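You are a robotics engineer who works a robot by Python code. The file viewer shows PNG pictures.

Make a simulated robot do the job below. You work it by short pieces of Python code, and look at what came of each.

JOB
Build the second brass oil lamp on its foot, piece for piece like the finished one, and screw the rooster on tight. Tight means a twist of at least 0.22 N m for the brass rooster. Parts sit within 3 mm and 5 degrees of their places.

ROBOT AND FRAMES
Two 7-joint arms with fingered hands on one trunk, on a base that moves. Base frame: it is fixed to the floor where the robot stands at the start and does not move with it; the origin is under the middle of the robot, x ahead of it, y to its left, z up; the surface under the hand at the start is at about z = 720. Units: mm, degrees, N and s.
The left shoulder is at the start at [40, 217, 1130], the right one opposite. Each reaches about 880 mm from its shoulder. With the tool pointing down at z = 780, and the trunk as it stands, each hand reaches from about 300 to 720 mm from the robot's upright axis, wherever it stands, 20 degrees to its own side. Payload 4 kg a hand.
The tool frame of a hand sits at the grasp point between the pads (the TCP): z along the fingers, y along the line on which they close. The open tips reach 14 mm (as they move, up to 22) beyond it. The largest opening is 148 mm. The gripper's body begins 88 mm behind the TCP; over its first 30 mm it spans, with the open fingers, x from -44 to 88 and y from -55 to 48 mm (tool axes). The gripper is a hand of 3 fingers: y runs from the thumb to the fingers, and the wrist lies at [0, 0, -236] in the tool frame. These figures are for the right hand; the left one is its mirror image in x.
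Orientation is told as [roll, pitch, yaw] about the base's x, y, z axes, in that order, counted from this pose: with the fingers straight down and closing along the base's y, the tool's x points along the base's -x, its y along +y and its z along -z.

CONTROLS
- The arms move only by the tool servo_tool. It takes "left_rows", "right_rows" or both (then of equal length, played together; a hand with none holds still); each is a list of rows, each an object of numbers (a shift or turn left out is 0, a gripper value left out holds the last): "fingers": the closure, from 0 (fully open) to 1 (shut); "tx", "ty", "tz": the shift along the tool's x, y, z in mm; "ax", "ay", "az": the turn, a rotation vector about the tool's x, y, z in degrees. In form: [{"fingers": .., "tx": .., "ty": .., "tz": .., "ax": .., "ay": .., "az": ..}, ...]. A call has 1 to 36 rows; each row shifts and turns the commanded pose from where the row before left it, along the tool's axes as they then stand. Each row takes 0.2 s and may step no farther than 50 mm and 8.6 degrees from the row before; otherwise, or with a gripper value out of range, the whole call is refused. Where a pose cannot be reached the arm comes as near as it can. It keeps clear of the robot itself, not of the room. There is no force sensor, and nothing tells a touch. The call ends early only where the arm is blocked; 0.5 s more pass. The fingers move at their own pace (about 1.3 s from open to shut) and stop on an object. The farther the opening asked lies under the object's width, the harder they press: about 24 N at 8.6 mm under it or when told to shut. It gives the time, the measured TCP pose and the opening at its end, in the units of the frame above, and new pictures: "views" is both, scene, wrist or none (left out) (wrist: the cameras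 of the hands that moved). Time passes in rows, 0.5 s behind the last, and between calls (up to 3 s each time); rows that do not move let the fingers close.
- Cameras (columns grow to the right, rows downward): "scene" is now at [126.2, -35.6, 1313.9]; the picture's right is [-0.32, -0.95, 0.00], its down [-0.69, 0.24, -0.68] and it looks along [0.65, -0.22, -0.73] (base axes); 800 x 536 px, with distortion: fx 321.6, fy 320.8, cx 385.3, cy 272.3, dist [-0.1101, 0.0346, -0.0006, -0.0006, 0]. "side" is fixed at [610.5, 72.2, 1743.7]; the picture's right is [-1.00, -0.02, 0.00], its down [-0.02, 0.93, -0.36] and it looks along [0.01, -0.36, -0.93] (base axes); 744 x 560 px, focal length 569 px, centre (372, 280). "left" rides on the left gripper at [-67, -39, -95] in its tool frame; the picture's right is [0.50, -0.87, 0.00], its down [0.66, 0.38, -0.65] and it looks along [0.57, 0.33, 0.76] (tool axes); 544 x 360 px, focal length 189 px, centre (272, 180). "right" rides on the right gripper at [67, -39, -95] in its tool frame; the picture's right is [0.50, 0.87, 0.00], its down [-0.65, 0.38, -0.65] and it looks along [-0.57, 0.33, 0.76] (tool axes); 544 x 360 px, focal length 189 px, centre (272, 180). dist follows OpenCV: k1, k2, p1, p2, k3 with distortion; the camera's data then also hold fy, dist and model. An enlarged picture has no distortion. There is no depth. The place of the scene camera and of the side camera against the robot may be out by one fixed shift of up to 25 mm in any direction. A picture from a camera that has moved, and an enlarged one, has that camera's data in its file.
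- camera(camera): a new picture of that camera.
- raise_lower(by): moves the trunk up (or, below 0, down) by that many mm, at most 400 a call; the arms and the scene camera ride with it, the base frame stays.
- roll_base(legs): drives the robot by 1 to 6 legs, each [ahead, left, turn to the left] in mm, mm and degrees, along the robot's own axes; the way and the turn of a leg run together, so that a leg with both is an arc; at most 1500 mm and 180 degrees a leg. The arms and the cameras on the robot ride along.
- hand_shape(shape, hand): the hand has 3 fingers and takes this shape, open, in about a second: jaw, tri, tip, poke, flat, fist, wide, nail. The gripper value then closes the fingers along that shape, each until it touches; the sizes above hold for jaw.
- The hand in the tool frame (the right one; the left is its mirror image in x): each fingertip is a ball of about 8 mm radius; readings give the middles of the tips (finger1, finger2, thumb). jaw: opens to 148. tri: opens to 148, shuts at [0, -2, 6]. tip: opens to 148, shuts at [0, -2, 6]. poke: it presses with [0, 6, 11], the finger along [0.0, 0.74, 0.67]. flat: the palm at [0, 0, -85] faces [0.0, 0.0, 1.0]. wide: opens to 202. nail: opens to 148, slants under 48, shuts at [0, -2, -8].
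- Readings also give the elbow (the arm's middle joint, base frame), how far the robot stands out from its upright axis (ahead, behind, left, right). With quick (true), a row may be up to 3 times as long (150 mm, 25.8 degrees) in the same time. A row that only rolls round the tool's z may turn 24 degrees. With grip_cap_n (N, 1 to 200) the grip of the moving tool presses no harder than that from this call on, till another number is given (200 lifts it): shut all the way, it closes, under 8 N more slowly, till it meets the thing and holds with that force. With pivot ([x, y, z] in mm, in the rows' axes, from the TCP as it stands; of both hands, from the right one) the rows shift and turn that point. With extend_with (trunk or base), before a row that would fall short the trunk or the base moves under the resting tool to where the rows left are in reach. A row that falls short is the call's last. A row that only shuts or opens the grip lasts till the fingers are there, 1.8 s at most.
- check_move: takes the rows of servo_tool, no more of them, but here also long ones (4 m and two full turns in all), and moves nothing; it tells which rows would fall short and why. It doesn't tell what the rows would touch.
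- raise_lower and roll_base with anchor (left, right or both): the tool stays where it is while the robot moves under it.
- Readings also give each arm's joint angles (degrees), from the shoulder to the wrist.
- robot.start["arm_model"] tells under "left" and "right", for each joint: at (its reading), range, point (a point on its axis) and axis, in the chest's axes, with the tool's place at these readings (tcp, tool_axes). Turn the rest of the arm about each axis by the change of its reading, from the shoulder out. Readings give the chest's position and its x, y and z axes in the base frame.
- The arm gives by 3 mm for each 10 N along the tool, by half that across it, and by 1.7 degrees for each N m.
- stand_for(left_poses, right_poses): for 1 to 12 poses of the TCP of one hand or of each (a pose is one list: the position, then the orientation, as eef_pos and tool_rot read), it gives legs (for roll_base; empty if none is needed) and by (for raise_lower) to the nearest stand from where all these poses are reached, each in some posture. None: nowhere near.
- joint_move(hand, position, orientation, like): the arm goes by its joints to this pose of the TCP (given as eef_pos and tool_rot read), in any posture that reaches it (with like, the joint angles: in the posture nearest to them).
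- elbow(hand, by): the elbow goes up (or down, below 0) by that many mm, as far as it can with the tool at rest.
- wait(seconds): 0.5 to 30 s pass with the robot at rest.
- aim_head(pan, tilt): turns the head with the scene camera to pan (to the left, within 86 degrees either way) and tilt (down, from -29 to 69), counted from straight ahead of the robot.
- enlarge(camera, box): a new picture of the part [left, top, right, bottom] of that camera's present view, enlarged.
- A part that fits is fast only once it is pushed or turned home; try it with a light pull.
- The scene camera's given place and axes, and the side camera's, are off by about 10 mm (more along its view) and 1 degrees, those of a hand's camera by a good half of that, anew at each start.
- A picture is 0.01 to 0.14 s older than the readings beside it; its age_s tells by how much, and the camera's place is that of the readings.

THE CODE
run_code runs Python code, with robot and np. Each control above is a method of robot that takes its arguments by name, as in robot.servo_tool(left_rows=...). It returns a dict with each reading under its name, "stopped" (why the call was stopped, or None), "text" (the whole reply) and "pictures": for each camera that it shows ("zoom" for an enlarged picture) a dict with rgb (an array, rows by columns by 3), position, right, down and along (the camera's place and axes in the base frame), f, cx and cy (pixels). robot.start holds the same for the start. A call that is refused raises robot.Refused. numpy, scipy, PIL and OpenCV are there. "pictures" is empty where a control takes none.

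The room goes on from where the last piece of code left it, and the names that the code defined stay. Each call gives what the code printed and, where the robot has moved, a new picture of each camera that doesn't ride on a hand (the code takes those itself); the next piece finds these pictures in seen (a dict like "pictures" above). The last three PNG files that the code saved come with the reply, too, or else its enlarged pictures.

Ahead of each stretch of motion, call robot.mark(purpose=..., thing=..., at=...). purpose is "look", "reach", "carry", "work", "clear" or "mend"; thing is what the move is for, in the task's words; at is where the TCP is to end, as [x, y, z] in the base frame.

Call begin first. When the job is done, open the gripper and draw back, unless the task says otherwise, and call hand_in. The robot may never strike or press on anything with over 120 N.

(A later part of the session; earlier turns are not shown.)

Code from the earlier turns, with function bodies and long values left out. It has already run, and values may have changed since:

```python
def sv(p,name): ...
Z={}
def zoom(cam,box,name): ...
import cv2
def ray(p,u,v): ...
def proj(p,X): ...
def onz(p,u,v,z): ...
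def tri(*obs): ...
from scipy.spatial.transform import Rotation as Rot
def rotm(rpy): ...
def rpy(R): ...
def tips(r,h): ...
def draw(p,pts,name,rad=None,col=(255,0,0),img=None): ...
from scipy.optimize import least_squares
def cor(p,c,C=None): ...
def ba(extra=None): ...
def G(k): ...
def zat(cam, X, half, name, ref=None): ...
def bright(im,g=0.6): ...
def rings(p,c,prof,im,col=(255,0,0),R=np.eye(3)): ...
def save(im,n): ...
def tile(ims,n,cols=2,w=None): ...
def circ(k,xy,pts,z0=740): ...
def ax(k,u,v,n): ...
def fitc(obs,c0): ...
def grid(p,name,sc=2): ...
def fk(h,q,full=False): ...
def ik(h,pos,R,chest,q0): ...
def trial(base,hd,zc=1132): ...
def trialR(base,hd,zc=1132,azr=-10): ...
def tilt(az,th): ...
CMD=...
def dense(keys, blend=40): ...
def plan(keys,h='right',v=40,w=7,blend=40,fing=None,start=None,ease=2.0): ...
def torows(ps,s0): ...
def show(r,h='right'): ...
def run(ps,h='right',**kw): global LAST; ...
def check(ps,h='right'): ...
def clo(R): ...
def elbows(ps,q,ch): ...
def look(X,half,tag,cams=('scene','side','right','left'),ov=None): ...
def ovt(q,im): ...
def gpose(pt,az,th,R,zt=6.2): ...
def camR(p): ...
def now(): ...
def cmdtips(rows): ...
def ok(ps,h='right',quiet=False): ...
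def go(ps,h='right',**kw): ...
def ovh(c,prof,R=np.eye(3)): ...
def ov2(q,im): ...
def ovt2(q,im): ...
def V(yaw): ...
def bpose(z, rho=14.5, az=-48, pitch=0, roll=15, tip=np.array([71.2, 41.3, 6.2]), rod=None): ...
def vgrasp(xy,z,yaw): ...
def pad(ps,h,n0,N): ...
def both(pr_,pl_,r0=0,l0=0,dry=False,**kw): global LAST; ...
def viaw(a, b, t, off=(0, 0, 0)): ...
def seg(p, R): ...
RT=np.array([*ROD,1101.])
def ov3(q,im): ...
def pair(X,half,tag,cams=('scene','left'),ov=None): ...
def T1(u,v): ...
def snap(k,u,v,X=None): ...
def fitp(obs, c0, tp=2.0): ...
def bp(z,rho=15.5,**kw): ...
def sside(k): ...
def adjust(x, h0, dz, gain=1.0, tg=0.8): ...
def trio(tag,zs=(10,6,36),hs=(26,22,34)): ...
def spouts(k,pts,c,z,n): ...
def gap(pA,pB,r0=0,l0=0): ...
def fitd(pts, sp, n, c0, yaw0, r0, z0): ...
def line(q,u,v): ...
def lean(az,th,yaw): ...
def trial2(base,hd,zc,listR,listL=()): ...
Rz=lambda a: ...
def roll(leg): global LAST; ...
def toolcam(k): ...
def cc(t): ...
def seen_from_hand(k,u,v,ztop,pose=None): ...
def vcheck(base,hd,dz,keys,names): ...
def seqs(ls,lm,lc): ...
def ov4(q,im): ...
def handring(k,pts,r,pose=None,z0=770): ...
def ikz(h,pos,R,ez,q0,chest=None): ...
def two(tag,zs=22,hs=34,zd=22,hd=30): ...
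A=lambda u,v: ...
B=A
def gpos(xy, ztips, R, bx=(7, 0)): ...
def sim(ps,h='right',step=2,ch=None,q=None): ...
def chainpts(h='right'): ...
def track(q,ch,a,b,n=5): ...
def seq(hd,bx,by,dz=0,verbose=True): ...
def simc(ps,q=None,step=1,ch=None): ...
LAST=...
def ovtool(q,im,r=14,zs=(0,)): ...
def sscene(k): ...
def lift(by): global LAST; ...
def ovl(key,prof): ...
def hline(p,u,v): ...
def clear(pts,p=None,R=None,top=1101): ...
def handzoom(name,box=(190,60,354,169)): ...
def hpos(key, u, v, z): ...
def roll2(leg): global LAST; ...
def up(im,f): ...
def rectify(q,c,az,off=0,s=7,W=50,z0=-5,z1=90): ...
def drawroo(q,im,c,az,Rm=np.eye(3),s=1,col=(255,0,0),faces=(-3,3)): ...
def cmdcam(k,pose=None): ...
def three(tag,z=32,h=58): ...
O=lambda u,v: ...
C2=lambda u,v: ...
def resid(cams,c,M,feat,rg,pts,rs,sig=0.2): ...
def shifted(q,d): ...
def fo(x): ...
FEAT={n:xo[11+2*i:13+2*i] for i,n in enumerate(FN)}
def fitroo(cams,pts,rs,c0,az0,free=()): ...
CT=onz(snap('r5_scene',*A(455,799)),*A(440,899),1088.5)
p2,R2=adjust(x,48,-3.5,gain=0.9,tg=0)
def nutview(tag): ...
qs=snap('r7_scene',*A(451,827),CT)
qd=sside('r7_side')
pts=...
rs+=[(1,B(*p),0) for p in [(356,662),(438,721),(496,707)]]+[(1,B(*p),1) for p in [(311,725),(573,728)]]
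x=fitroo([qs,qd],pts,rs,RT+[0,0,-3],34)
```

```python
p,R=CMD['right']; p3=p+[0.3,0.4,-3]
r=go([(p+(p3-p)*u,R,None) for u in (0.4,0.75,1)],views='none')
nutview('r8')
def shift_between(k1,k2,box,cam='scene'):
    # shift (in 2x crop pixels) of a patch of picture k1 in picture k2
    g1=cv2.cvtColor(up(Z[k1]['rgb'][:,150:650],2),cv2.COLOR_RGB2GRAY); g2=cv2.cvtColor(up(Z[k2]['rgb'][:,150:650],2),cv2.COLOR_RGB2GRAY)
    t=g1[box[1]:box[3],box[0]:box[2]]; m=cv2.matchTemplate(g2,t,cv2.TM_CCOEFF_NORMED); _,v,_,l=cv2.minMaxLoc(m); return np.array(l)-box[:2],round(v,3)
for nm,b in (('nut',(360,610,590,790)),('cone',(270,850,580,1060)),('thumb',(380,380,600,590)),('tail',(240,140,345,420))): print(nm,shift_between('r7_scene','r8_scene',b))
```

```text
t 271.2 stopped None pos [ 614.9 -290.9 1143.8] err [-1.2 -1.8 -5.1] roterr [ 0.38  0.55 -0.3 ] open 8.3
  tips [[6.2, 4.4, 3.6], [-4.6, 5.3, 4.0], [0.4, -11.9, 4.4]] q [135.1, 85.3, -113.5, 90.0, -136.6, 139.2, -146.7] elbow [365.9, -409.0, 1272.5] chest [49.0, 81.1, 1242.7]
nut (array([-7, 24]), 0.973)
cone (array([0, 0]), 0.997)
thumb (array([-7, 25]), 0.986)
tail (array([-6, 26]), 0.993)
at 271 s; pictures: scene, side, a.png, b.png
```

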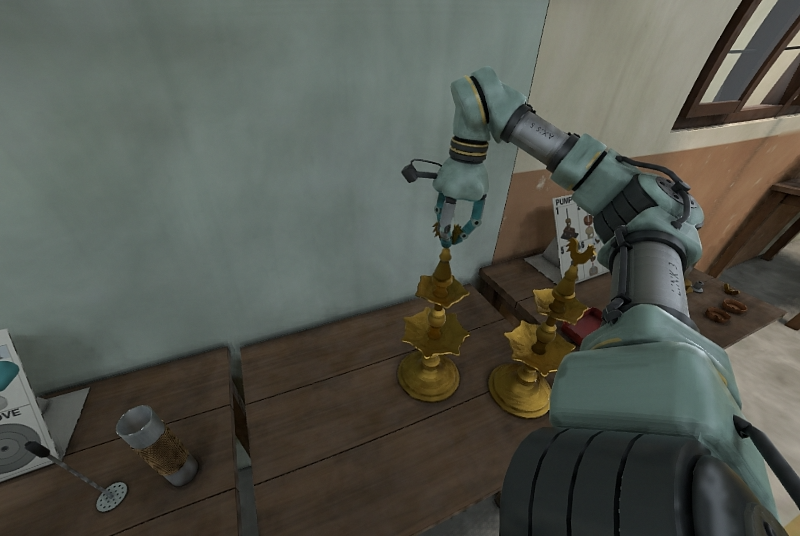

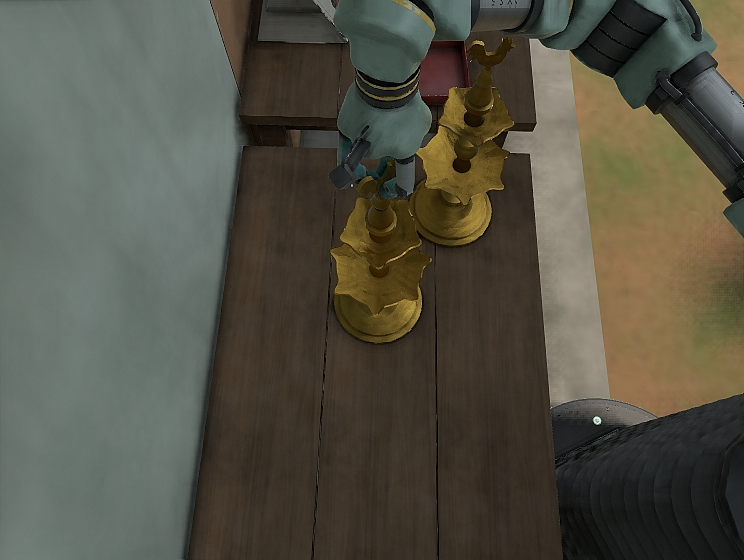

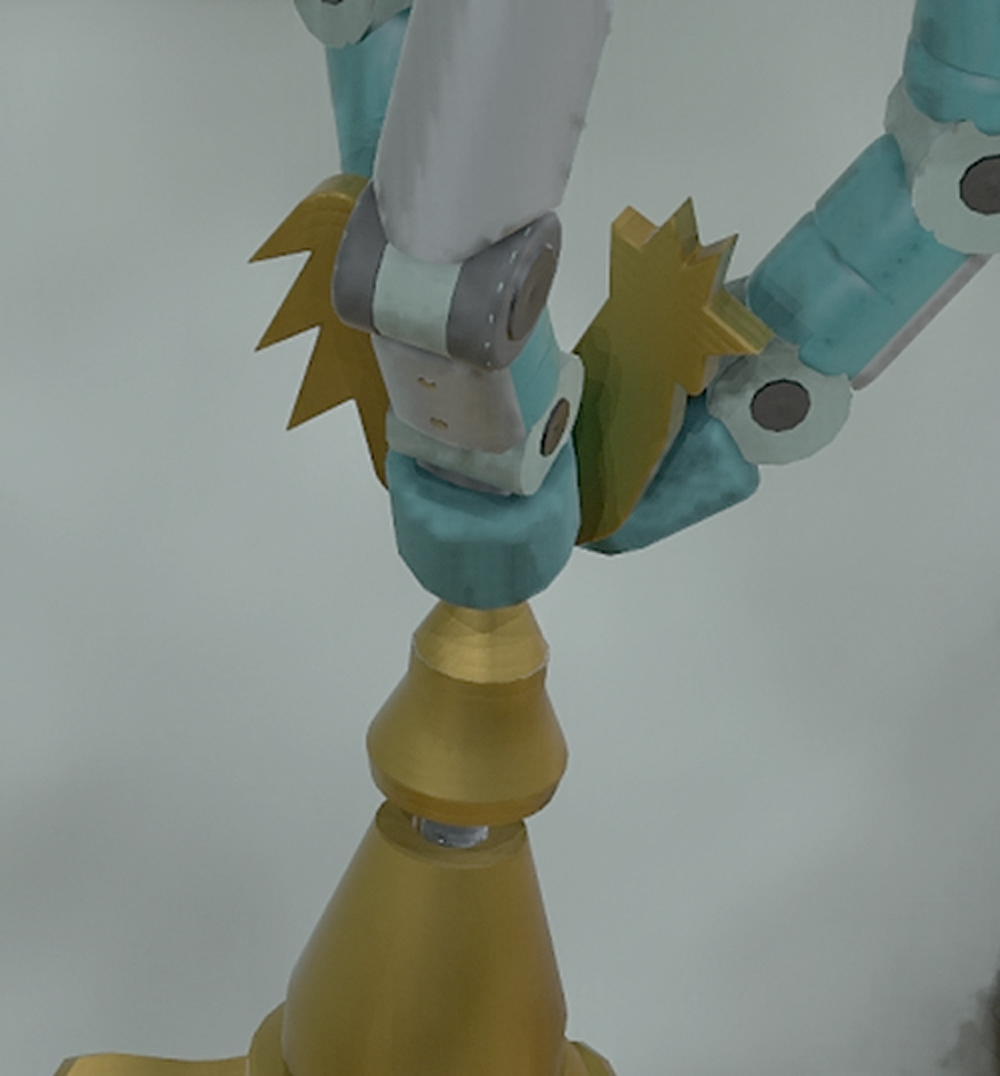

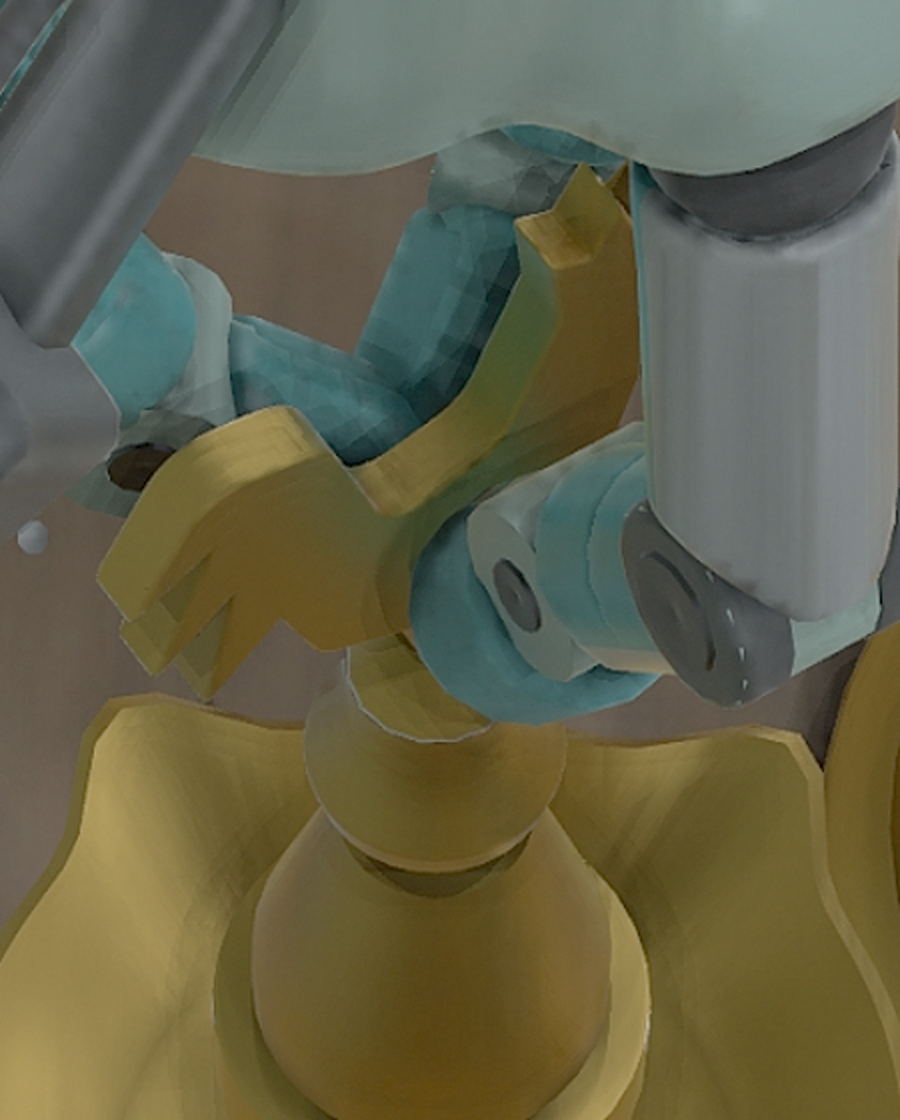

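```python
p,R=CMD['right']; p3=p+[-0.1,0,-3]
r=go([(p+(p3-p)*u,R,None) for u in (0.4,0.75,1)],views='none')
nutview('r9')
for nm,b in (('nut',(360,635,590,790)),('cone',(270,880,580,1060)),('thumb',(380,400,590,610)),('tail',(240,170,335,440))): print(nm,shift_between('r8_scene','r9_scene',b))
```

```text
t 272.1 stopped None pos [ 613.8 -290.3 1141.3] err [-2.2 -1.2 -4.6] roterr [ 0.3   0.49 -0.31] open 8.3
  tips [[6.2, 4.4, 3.6], [-4.6, 5.3, 4.0], [0.4, -11.9, 4.4]] q [134.8, 85.4, -113.4, 90.3, -136.4, 138.7, -146.2] elbow [365.4, -408.2, 1272.9] chest [48.8, 81.1, 1242.7]
nut (array([-4, 16]), 0.995)
cone (array([0, 0]), 0.997)
thumb (array([-4, 17]), 0.987)
tail (array([-3, 17]), 0.995)
at 272 s; pictures: scene, side, a.png, b.png
```

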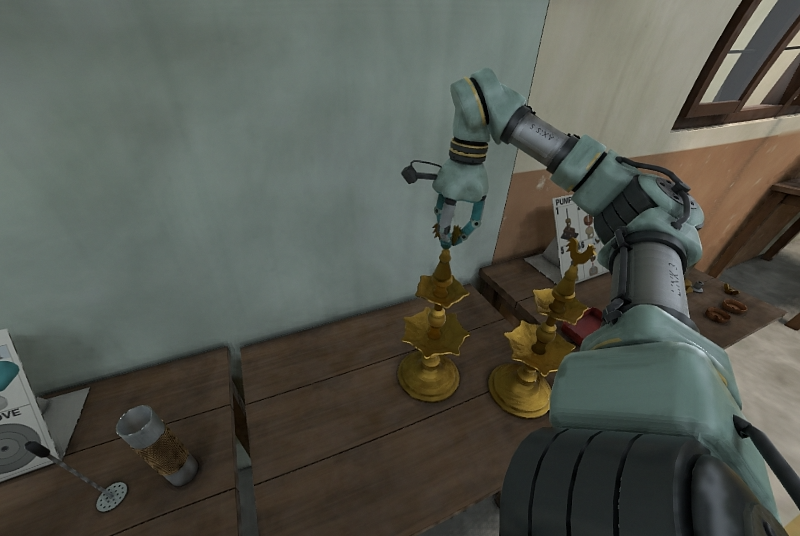

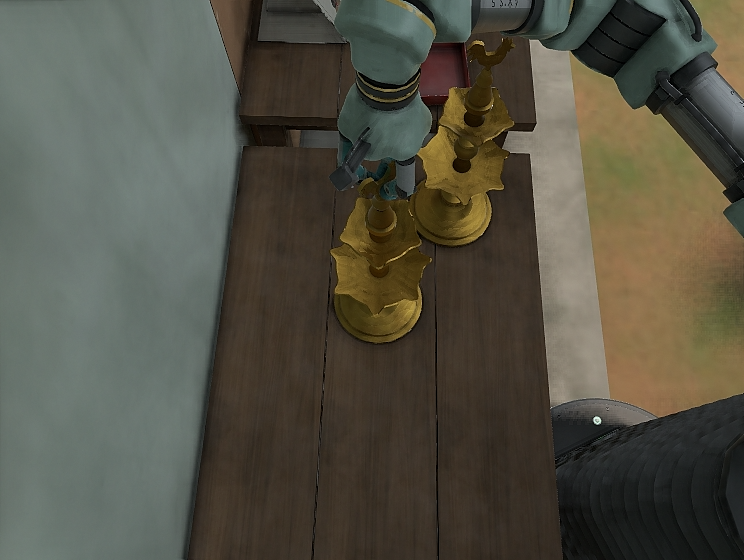

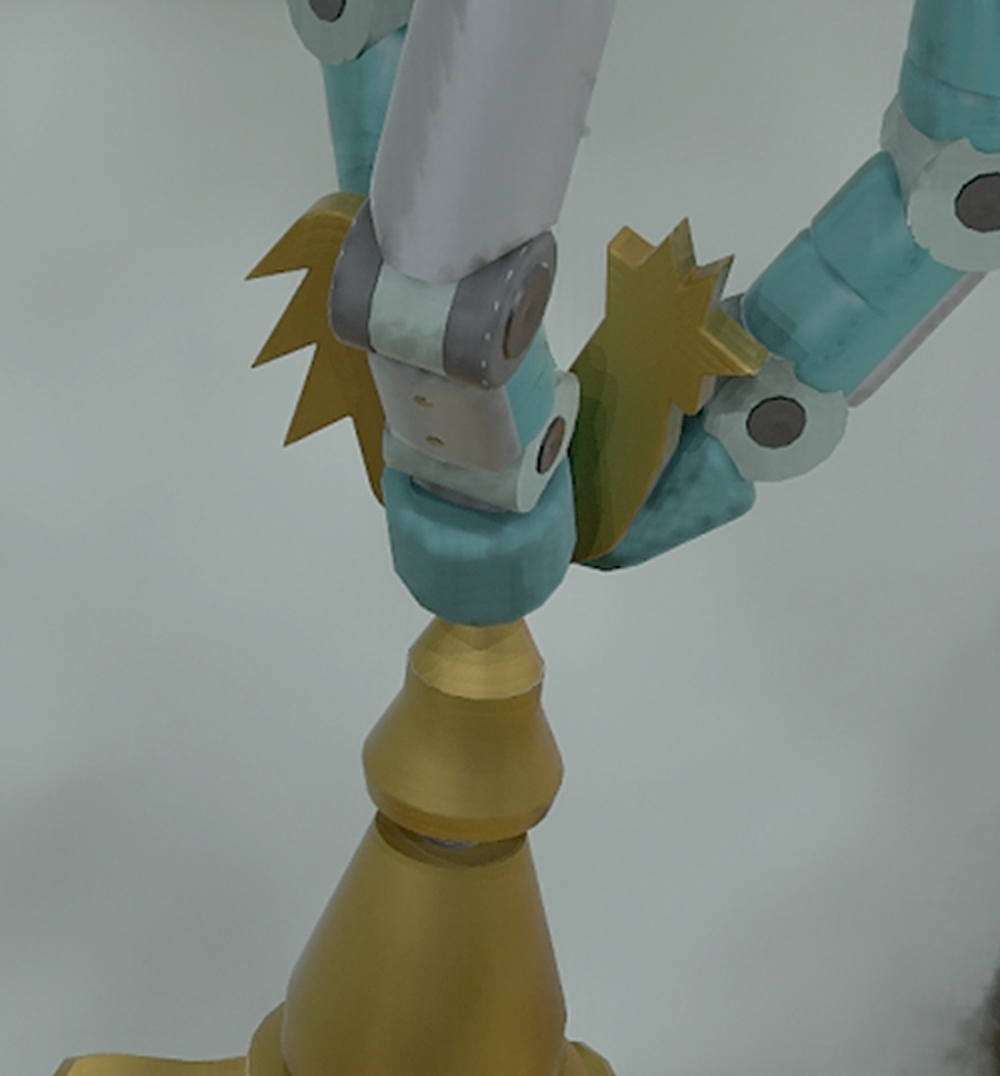

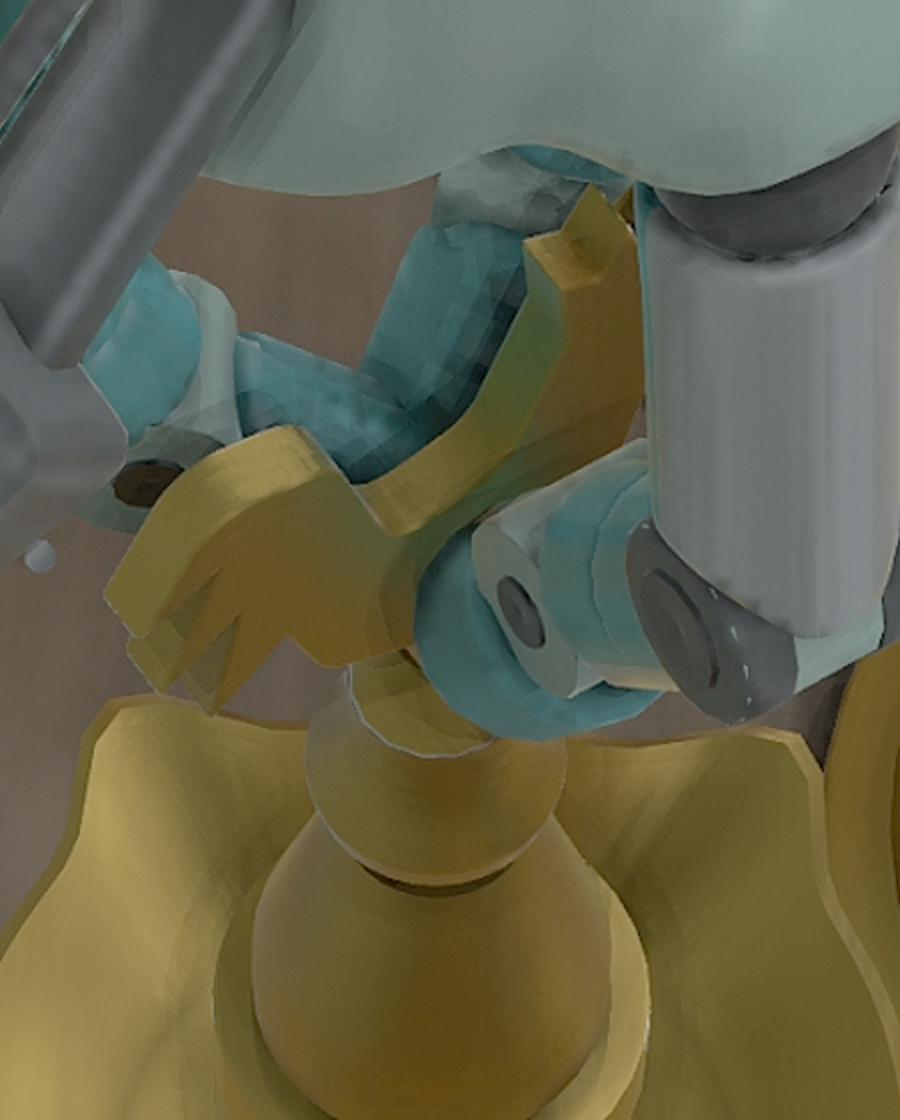

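```python
PV=np.array([617.4,-285.1,0])
def turnrows(deg,dz0=0,pitch=1.25,w=8.4,pv=None,ease=1.5):
    pv=PV if pv is None else pv; p,R=CMD['right']; N=int(np.ceil(abs(deg)/w+ease)); k=np.arange(N)+.5; sp=np.minimum(1,np.minimum(k,N-k)/ease); s=np.cumsum(sp)/sp.sum()
    return [(Rz(-deg*u)@(p-pv)+pv-[0,0,dz0*min(1,(i+1)/2)+pitch*deg*u/360],Rz(-deg*u)@R,None) for i,u in enumerate(s)]
robot.mark(purpose='work',thing='brass rooster',at=[617,-285,1143])
ps=turnrows(96,dz0=1.0); r=go(ps,views='none')
nutview('r10')
for nm,b in (('nut',(355,690,590,830)),('cone',(270,880,580,1060))): print(nm,shift_between('r9_scene','r10_scene',b))
```

```text
t 275.2 stopped None pos [ 610.7 -285.3 1141.6] err [-2.9 -2.  -3. ] roterr [ 0.63  0.2  -0.23] open 7.8
  tips [[6.2, 4.4, 3.6], [-5.0, 5.9, 4.6], [-0.1, -10.7, 5.0]] q [124.7, 85.5, -102.4, 96.3, -143.2, 141.7, -47.9] elbow [367.0, -408.9, 1269.7] chest [47.4, 81.1, 1243.2]
nut (array([-1,  2]), 0.996)
cone (array([0, 1]), 0.997)
at 275 s; pictures: scene, side, a.png, b.png
```

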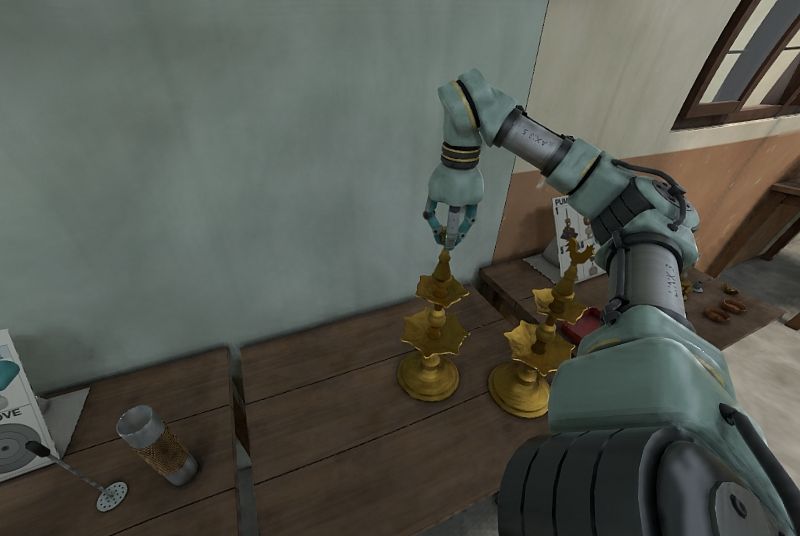

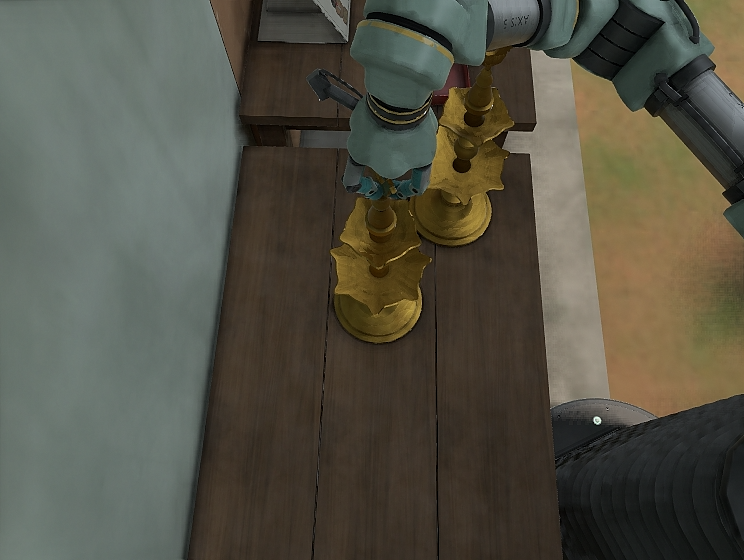

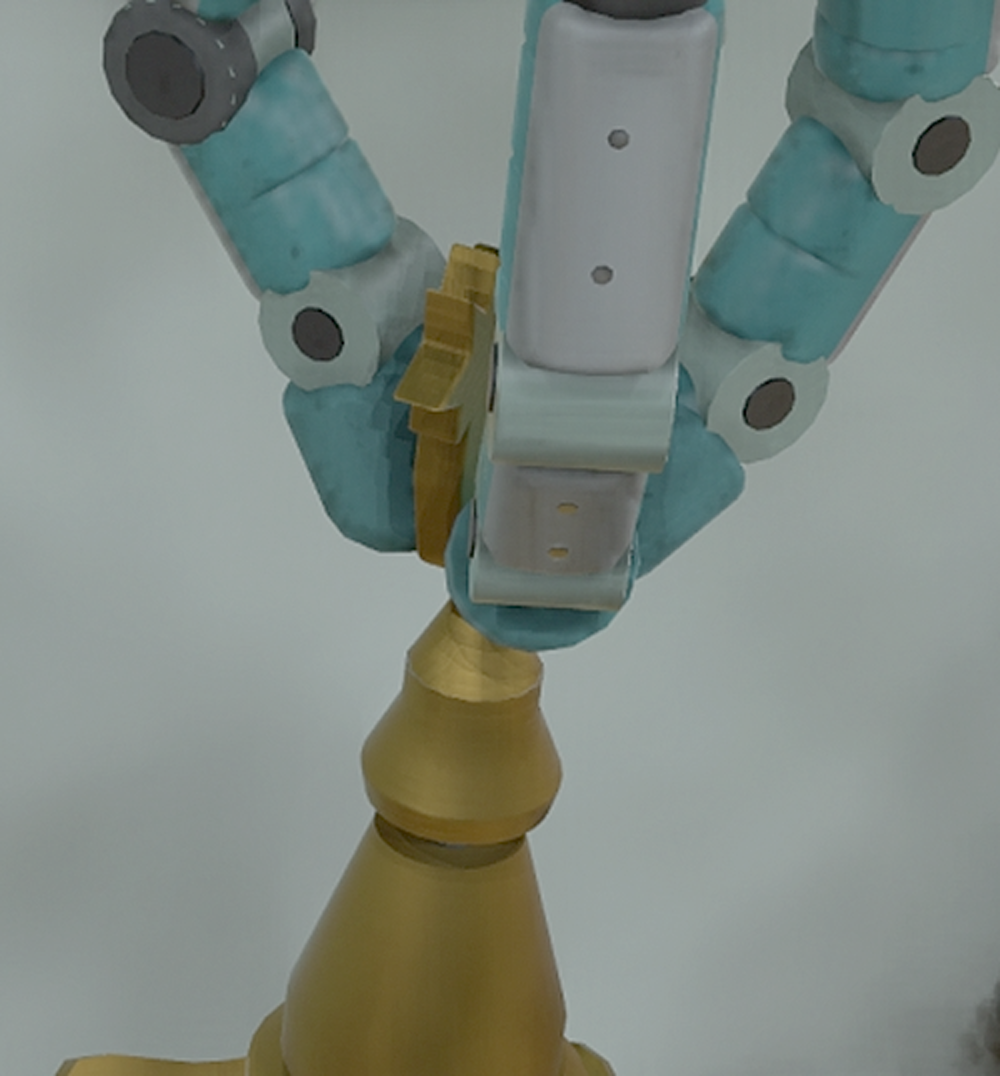

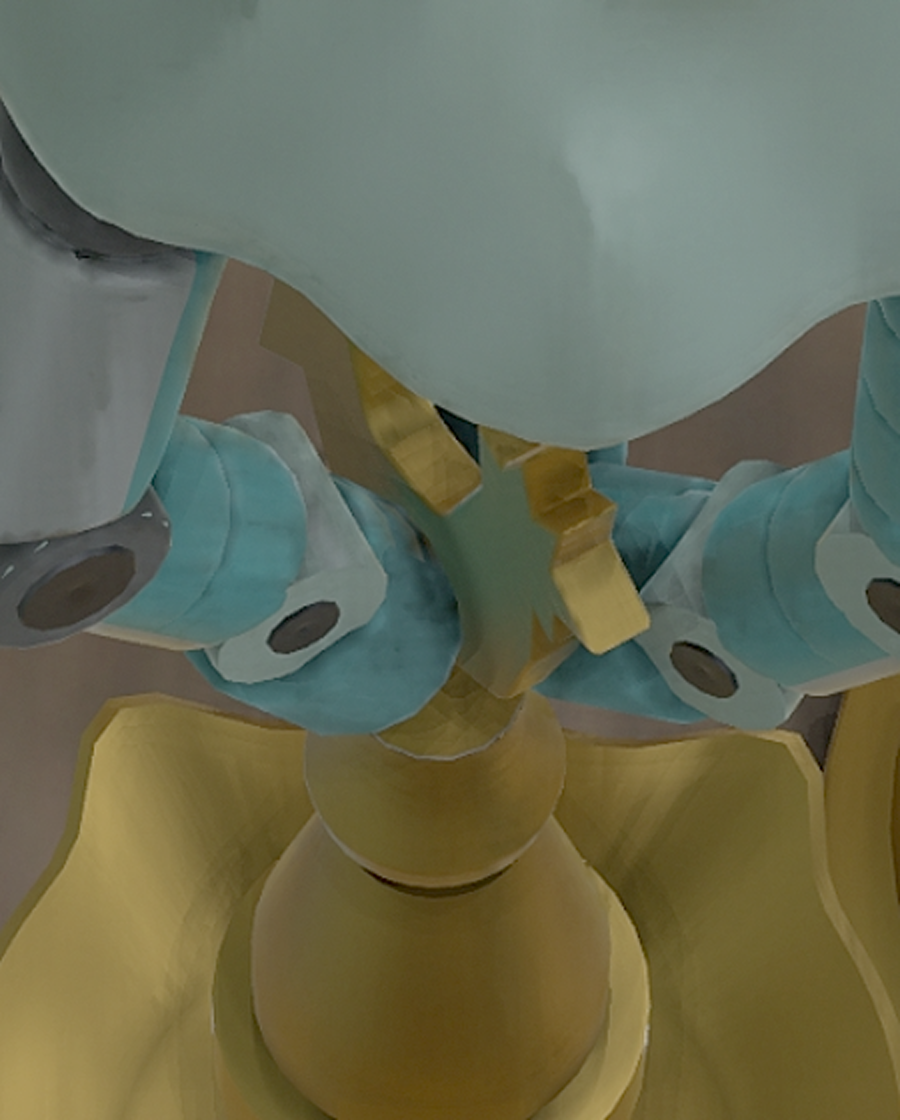

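```python
def junction(tag,half=22):
    a=zat('scene',np.array([*RT[:2],1093]),half,tag+'_j'); return a
junction('r10')
ps=turnrows(186,dz0=0); r=go(ps,views='none')
junction('r11')
def subshift(k1,k2,box):
    g1=cv2.cvtColor(Z[k1]['rgb'],cv2.COLOR_RGB2GRAY).astype(np.float32); g2=cv2.cvtColor(Z[k2]['rgb'],cv2.COLOR_RGB2GRAY).astype(np.float32)
    t=g1[box[1]:box[3],box[0]:box[2]]; m=cv2.matchTemplate(g2,t,cv2.TM_CCOEFF_NORMED); _,v,_,l=cv2.minMaxLoc(m); i,j=l[1],l[0]
    dx=(m[i,j-1]-m[i,j+1])/(2*(m[i,j-1]-2*m[i,j]+m[i,j+1])); dy=(m[i-1,j]-m[i+1,j])/(2*(m[i-1,j]-2*m[i,j]+m[i+1,j])); return (np.array([j+dx,i+dy])-box[:2]).round(2),round(v,3)
tile([bright(Z['r10_j']['rgb']),bright(Z['r11_j']['rgb'])],'t1.png'); q=G('r11_j'); print(q['f']/((RT-q['position'])@q['along']))
```

```text
t 280.8 stopped None pos [ 619.4 -288.2 1139. ] err [-1.6 -0.9 -4.9] roterr [ 0.6   0.26 -0.43] open 7.7
  tips [[7.0, 4.4, 3.4], [-5.0, 5.9, 4.6], [-0.1, -10.7, 5.0]] q [114.2, 82.2, -92.6, 85.2, -144.9, 149.0, 127.0] elbow [388.7, -393.7, 1270.5] chest [48.4, 80.8, 1243.0]
7.315115599346053
at 281 s; pictures: scene, side, t1.png
```

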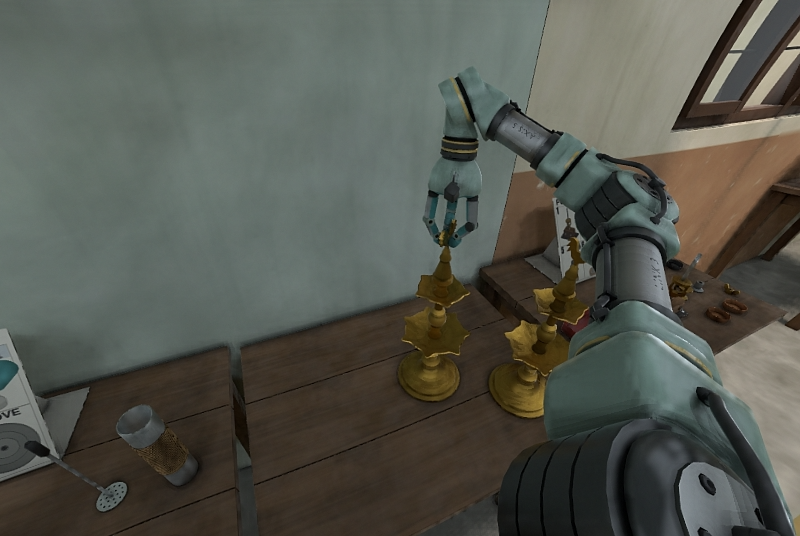

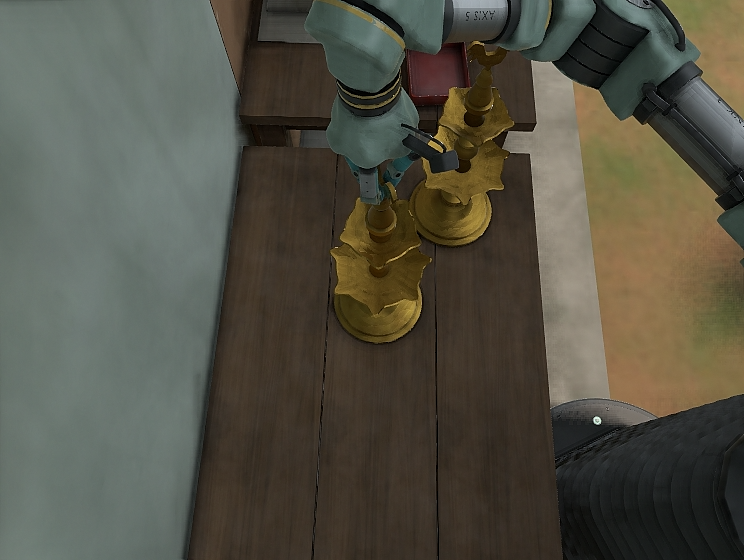

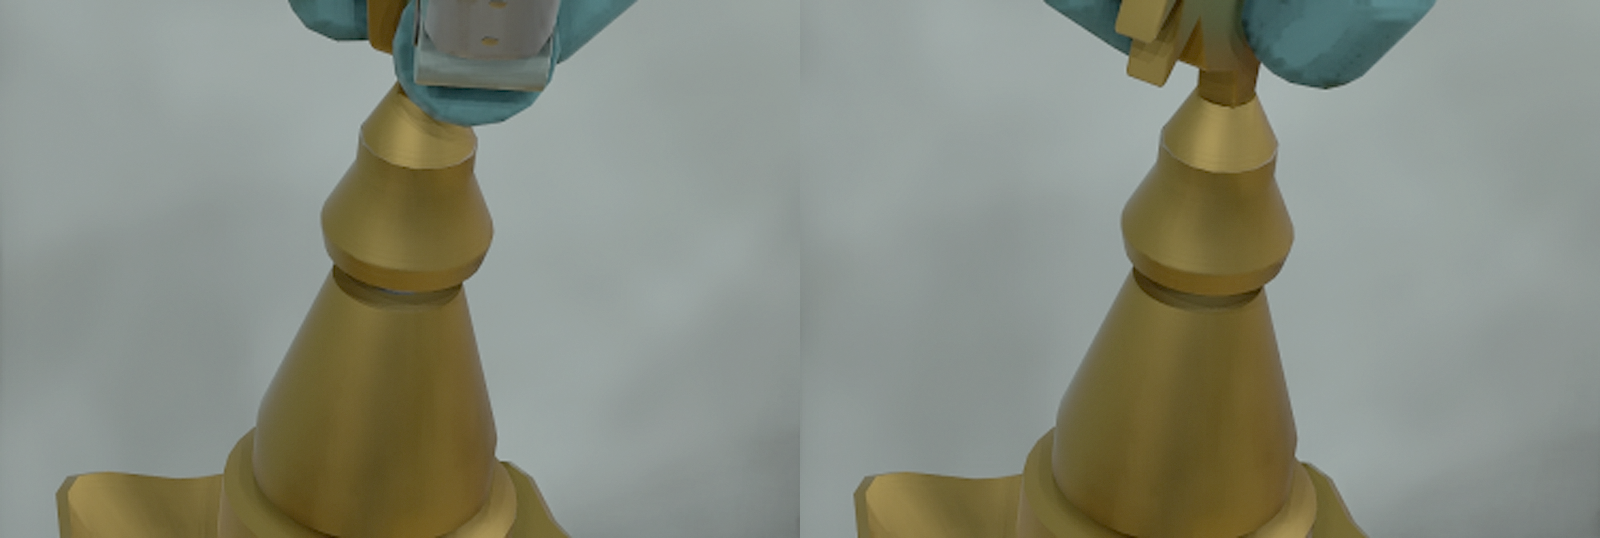

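```python
NB=(312,150,503,272); CB=(240,320,510,500)
q=G('r11_j'); vv=proj(q,np.array([*RT[:2],1093]))[0]-proj(q,np.array([*RT[:2],1094]))[0]; print('px per mm down',vv)
def travel(k1,k2):
    a,_=subshift(k1,k2,NB); b,_=subshift(k1,k2,CB); d=a-b; print('nut',a,'cone',b,'down mm',round(d@vv/(vv@vv),3),'side mm',round((d[0]*vv[1]-d[1]*vv[0])/np.linalg.norm(vv)/7.3,2)); return d@vv/(vv@vv)
t=travel('r10_j','r11_j'); print('per turn',t*360/186)
im=up(Z['r11_j']['rgb'][90:350,270:550],4); save(im,'a.png')
print(LAST["right joints allow a turn about the tool's z of"], rpy(CMD['right'][1]))
```

```text
px per mm down [-0.83445155  5.98797815]
nut [0.21 3.66] cone [0.08 0.06] down mm 0.587 side mm 0.09
per turn 1.1357110410760227
[50.0, -310.0] [ -2.17918413   3.34664562 -68.06366883]
at 281 s; pictures: a.png
```

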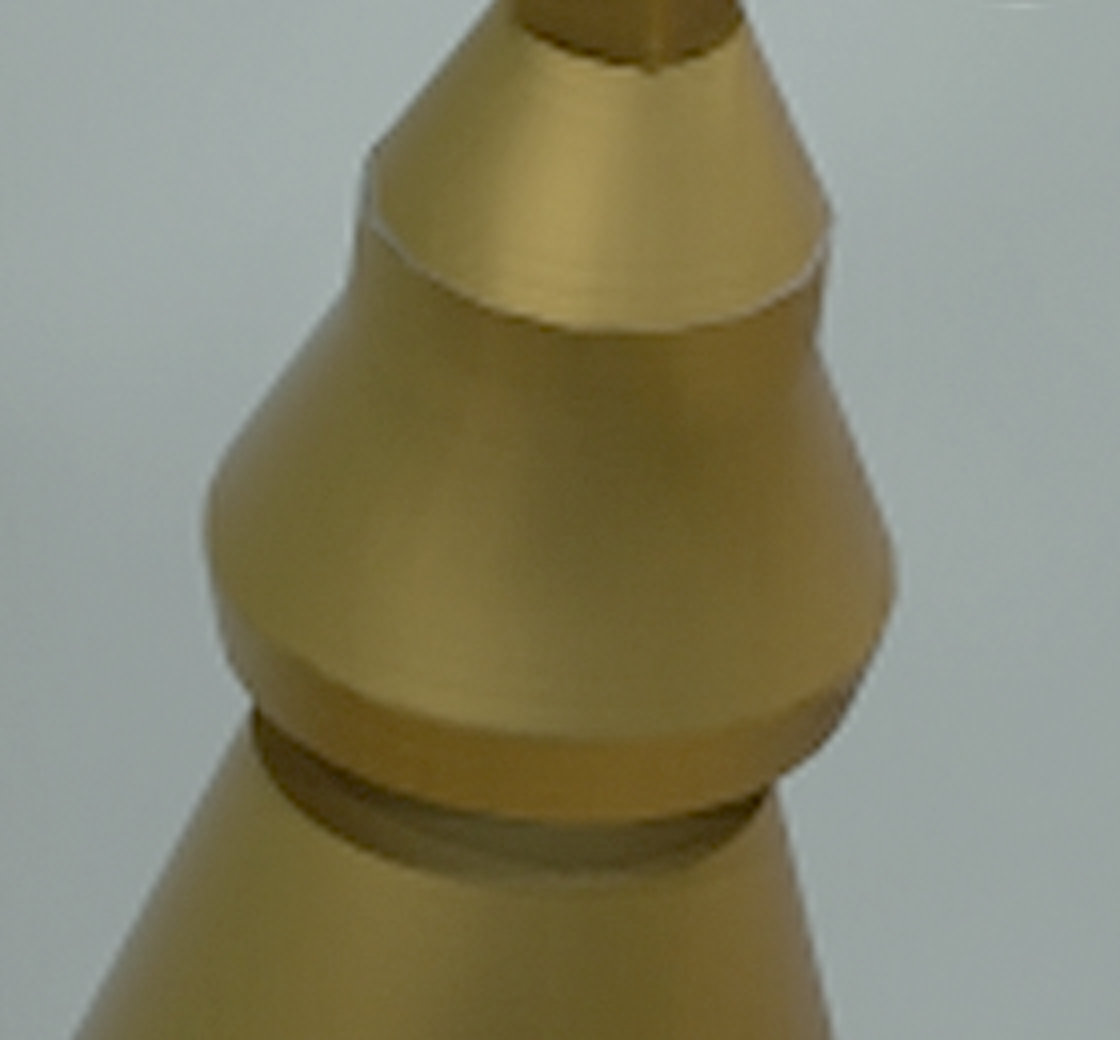

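```python
r=go(turnrows(34),views='none'); TAIL=34.5-96-186-34; TURNED=316
ZG=1145.4; Y0=3.0; ROPEN=43
def single(yaw,tail):
    # tool-frame unit vector of the finger that stands square to the plate
    R=V(yaw); n=np.array([-np.sin(np.radians(tail)),np.cos(np.radians(tail)),0]); D=[np.array([0,-1.,0]),np.array([.866,.5,0]),np.array([-.866,.5,0])]
    c=[abs((R@d)@n) for d in D]; i=int(np.argmax(c)); return D[i],i,np.degrees(np.arccos(min(1,c[i])))
def grip_pose(yaw,tail):
    d,i,e=single(yaw,tail); R=V(yaw); return np.array([PV[0],PV[1],ZG])-R@(d*Y0),R,d,i,e
def rollrows(deg,w=23.9):
    N=int(np.ceil(abs(deg)/w)); return [{'az':float(deg/N)} for _ in range(N)]
def send(rows,end,**kw):
    global LAST
    t=robot.check_move(right_rows=rows,**{k:v for k,v in kw.items() if k=='pivot'})['text']
    if not t.startswith('every row'): print('NOT RUN',t.split('\n')[0]); return None
    r=robot.servo_tool(right_rows=rows,views='none',**kw); LAST=r; CMD['right']=[np.array(end[0],float),end[1]]; show(r); 
    if r['stopped']: print(r['text'])
    return r
def back_rows(yaw0,yaw1,tail):
    p,R=CMD['right']; p1,R1,d,i,e=grip_pose(yaw1,tail); mid=np.array([PV[0],PV[1],ZG])
    a=[(p,R,clo(ROPEN)),((p+mid)/2,Rot.from_rotvec(Rot.from_matrix(V(yaw0+10)@R.T).as_rotvec()*0.35).as_matrix()@R,None),(mid,V(yaw0+10),None)]
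    rows=torows(a,(p,R))+rollrows(-(yaw1-11-(yaw0+10)))+torows([((mid+p1)/2,V(yaw1-3),None),(p1,R1,None)],(mid,V(yaw1-11)))
    return rows,(p1,R1),d,i,e
yaw0=rpy(CMD['right'][1])[2]; print(yaw0,TAIL%360); YAW1=TAIL%360+120
rows,end,d,i,e=back_rows(yaw0,YAW1,TAIL); print(len(rows),YAW1,d,i,e)
robot.mark(purpose='work',thing='brass rooster',at=[float(v) for v in end[0].round(0)])
r=send(rows,end)
a=zat('right',np.array([*RT[:2],1135]),50,'r12_right'); save(up(a['rgb'],2),'c.png'); nutview('r12'); junction('r12'); travel('r11_j','r12_j')
```

```text
t 282.5 stopped None pos [ 617.3 -290.8 1140.9] err [-1.8 -1.9 -2.9] roterr [ 0.73  0.27 -0.21] open 8.1
  tips [[7.5, 3.5, 4.0], [-5.0, 5.9, 4.6], [-0.1, -10.7, 5.0]] q [108.4, 83.9, -85.2, 86.5, -144.0, 147.3, 162.0] elbow [381.3, -400.3, 1263.2] chest [48.3, 80.4, 1243.0]
-102.06366882545584 78.5
17 198.5 [0.866 0.5   0.   ] 1 0.3800606893801481
t 287.7 stopped None pos [ 612.4 -287.  1141.1] err [-2.1 -2.5 -4.3] roterr [ 0.6   0.41 -0.2 ] open 68.9
  tips [[36.2, 21.0, 6.0], [-36.7, 21.8, 5.8], [-0.1, -43.0, 5.6]] q [140.5, 83.2, -121.6, 91.2, -136.6, 139.0, -129.3] elbow [372.5, -401.3, 1286.4] chest [48.9, 80.8, 1245.0]
nut [-0.5   1.02] cone [-0.03 -0.83] down mm 0.314 side mm -0.03
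at 288 s; pictures: scene, side, c.png, a.png, b.png
```

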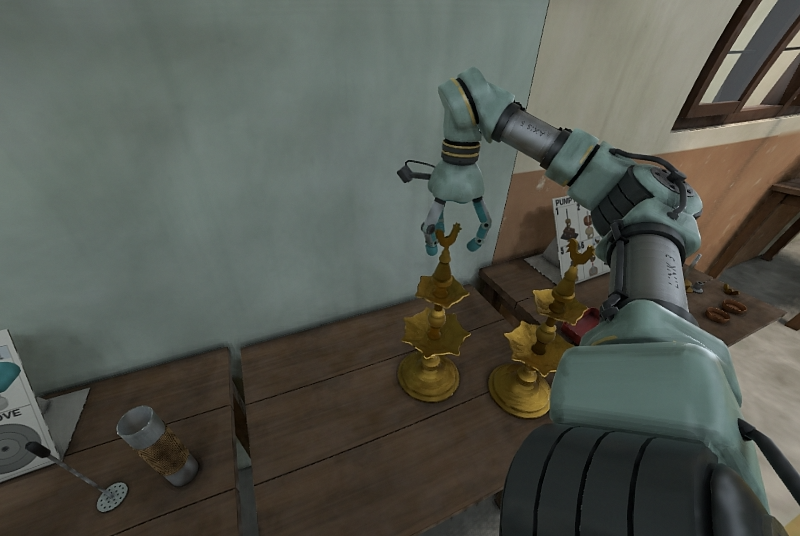

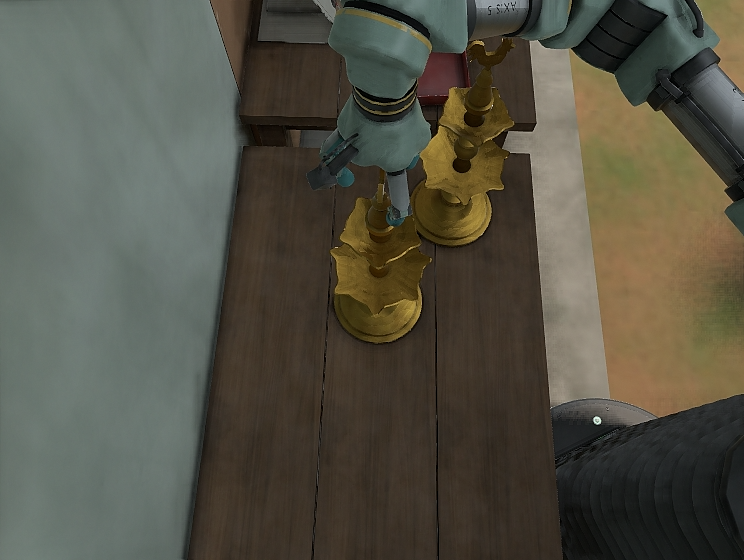

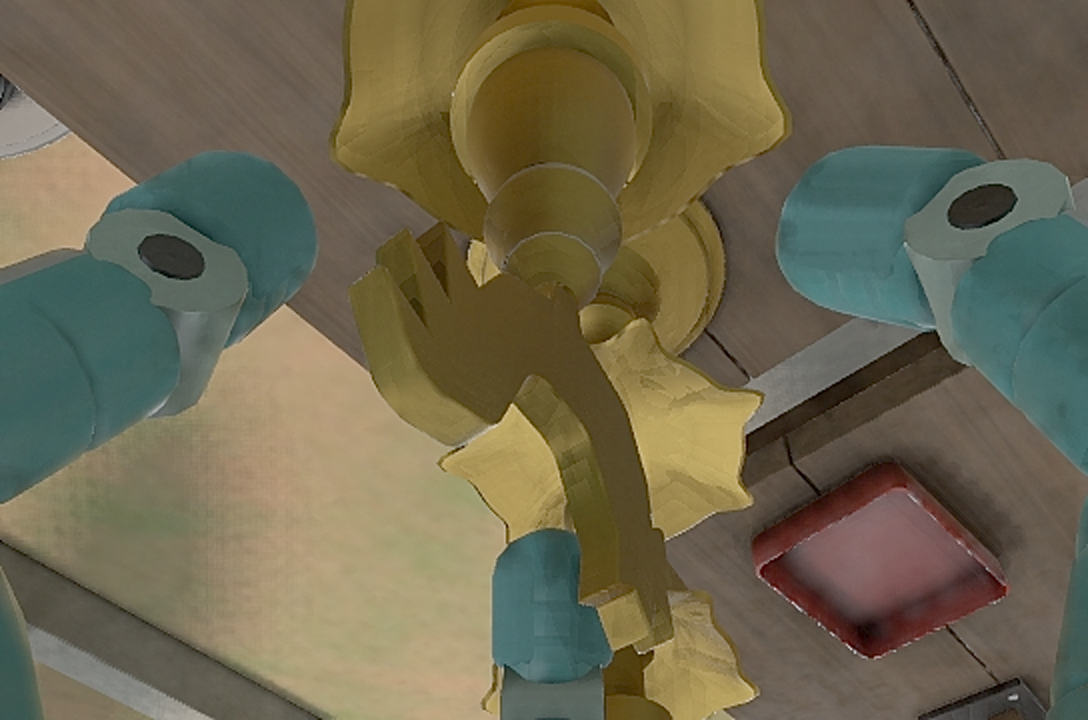

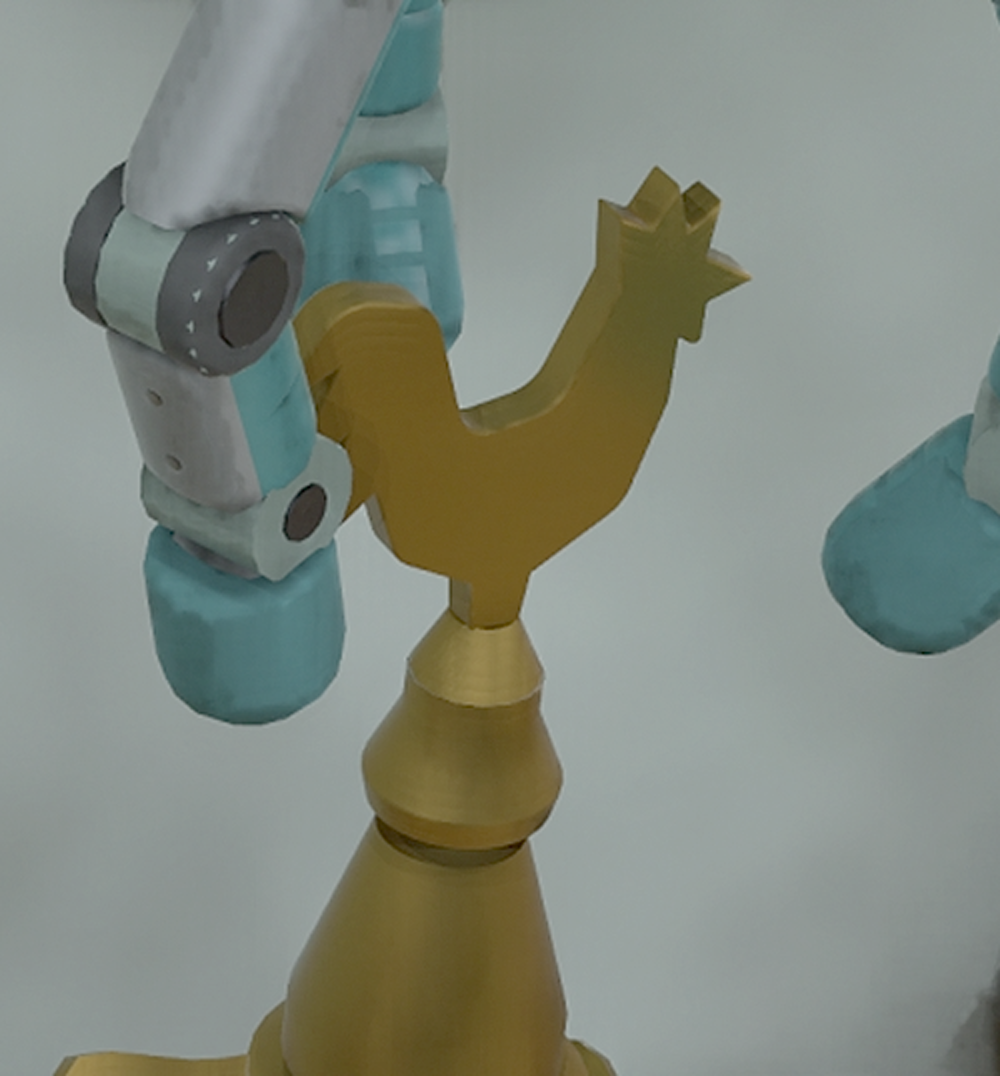

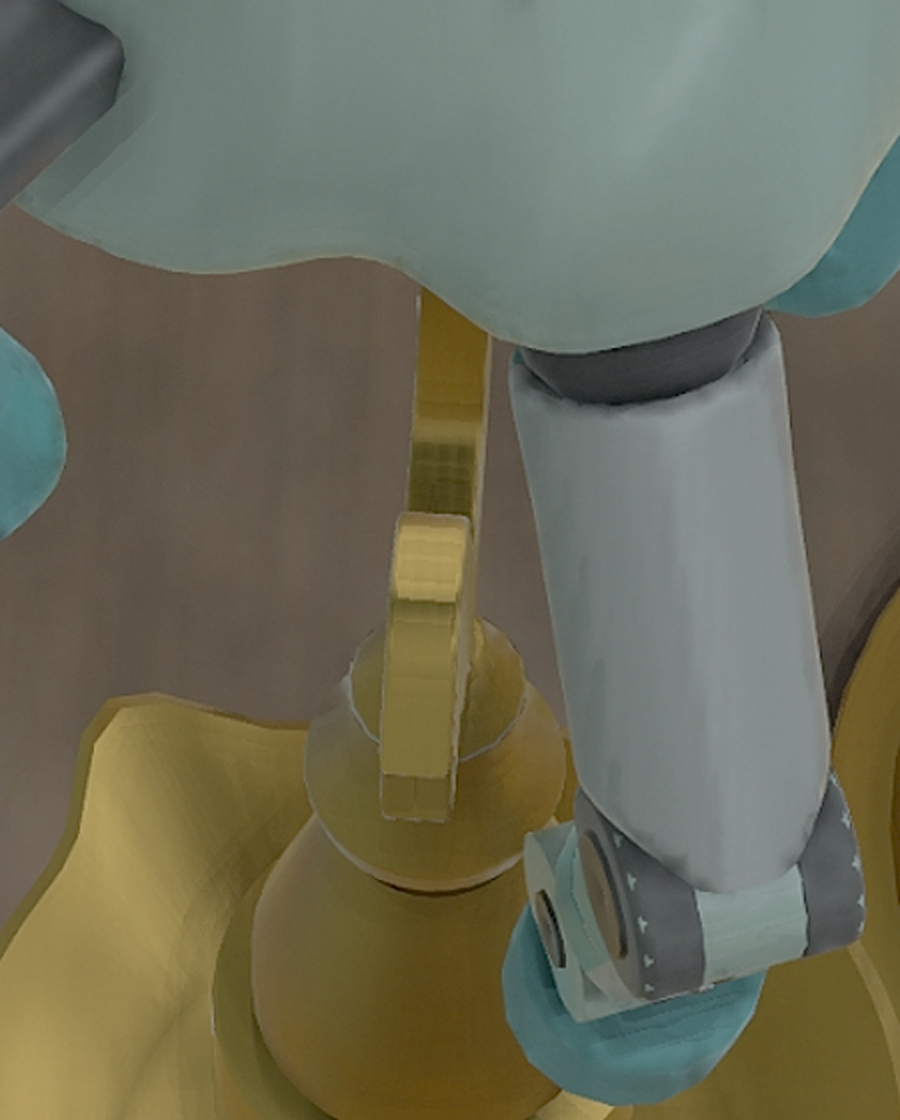

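```python
def tailaz(key,pts,h0,az0,cam='scene'):
    q=sscene(key) if cam=='scene' else sside(key)
    def f(x): return np.concatenate([proj(q,np.array([*RT[:2],h0])+x[1:4]+Rz(x[0])@[FEAT[n][0],y,FEAT[n][1]])[0]-np.array(A(*p)) for p,n,y in pts]+[x[1:4]*2])
    s=least_squares(f,[az0,0,0,0]); return s.x.round(1)
SS=np.array([-1.9,1.5,-3.5])
print(tailaz('r12_scene',[((751,279),'BK',3),((624,226),'CR',3),((599,198),'CR',-3),((656,164),'CM',-3),((697,342),'WT',3),((376,497),'N3',3)],1091,80))
p,R=CMD['right']
r=go([(p,R,1.0),(p,R,None)],views='none',grip_cap_n=10)
junction('r13'); travel('r12_j','r13_j')
a=zat('right',np.array([*RT[:2],1135]),50,'r13_right'); save(up(a['rgb'],2),'c.png')
```

```text
[86.3 -0.2 -0.1 -0.2]
t 290.8 stopped None pos [ 610.  -285.3 1141.7] err [-4.5 -0.8 -3.7] roterr [ 0.82  0.7  -0.2 ] open 1.8
  tips [[9.8, 7.1, 5.3], [-6.8, 1.5, 5.3], [-0.2, -8.7, 6.9]] q [140.4, 83.2, -121.5, 91.4, -136.3, 139.1, -129.1] elbow [372.5, -401.3, 1286.4] chest [47.2, 81.5, 1245.5]
nut [ 0.14 -0.19] cone [ 0.16 -0.06] down mm -0.021 side mm -0.01
at 291 s; pictures: scene, side, c.png
```

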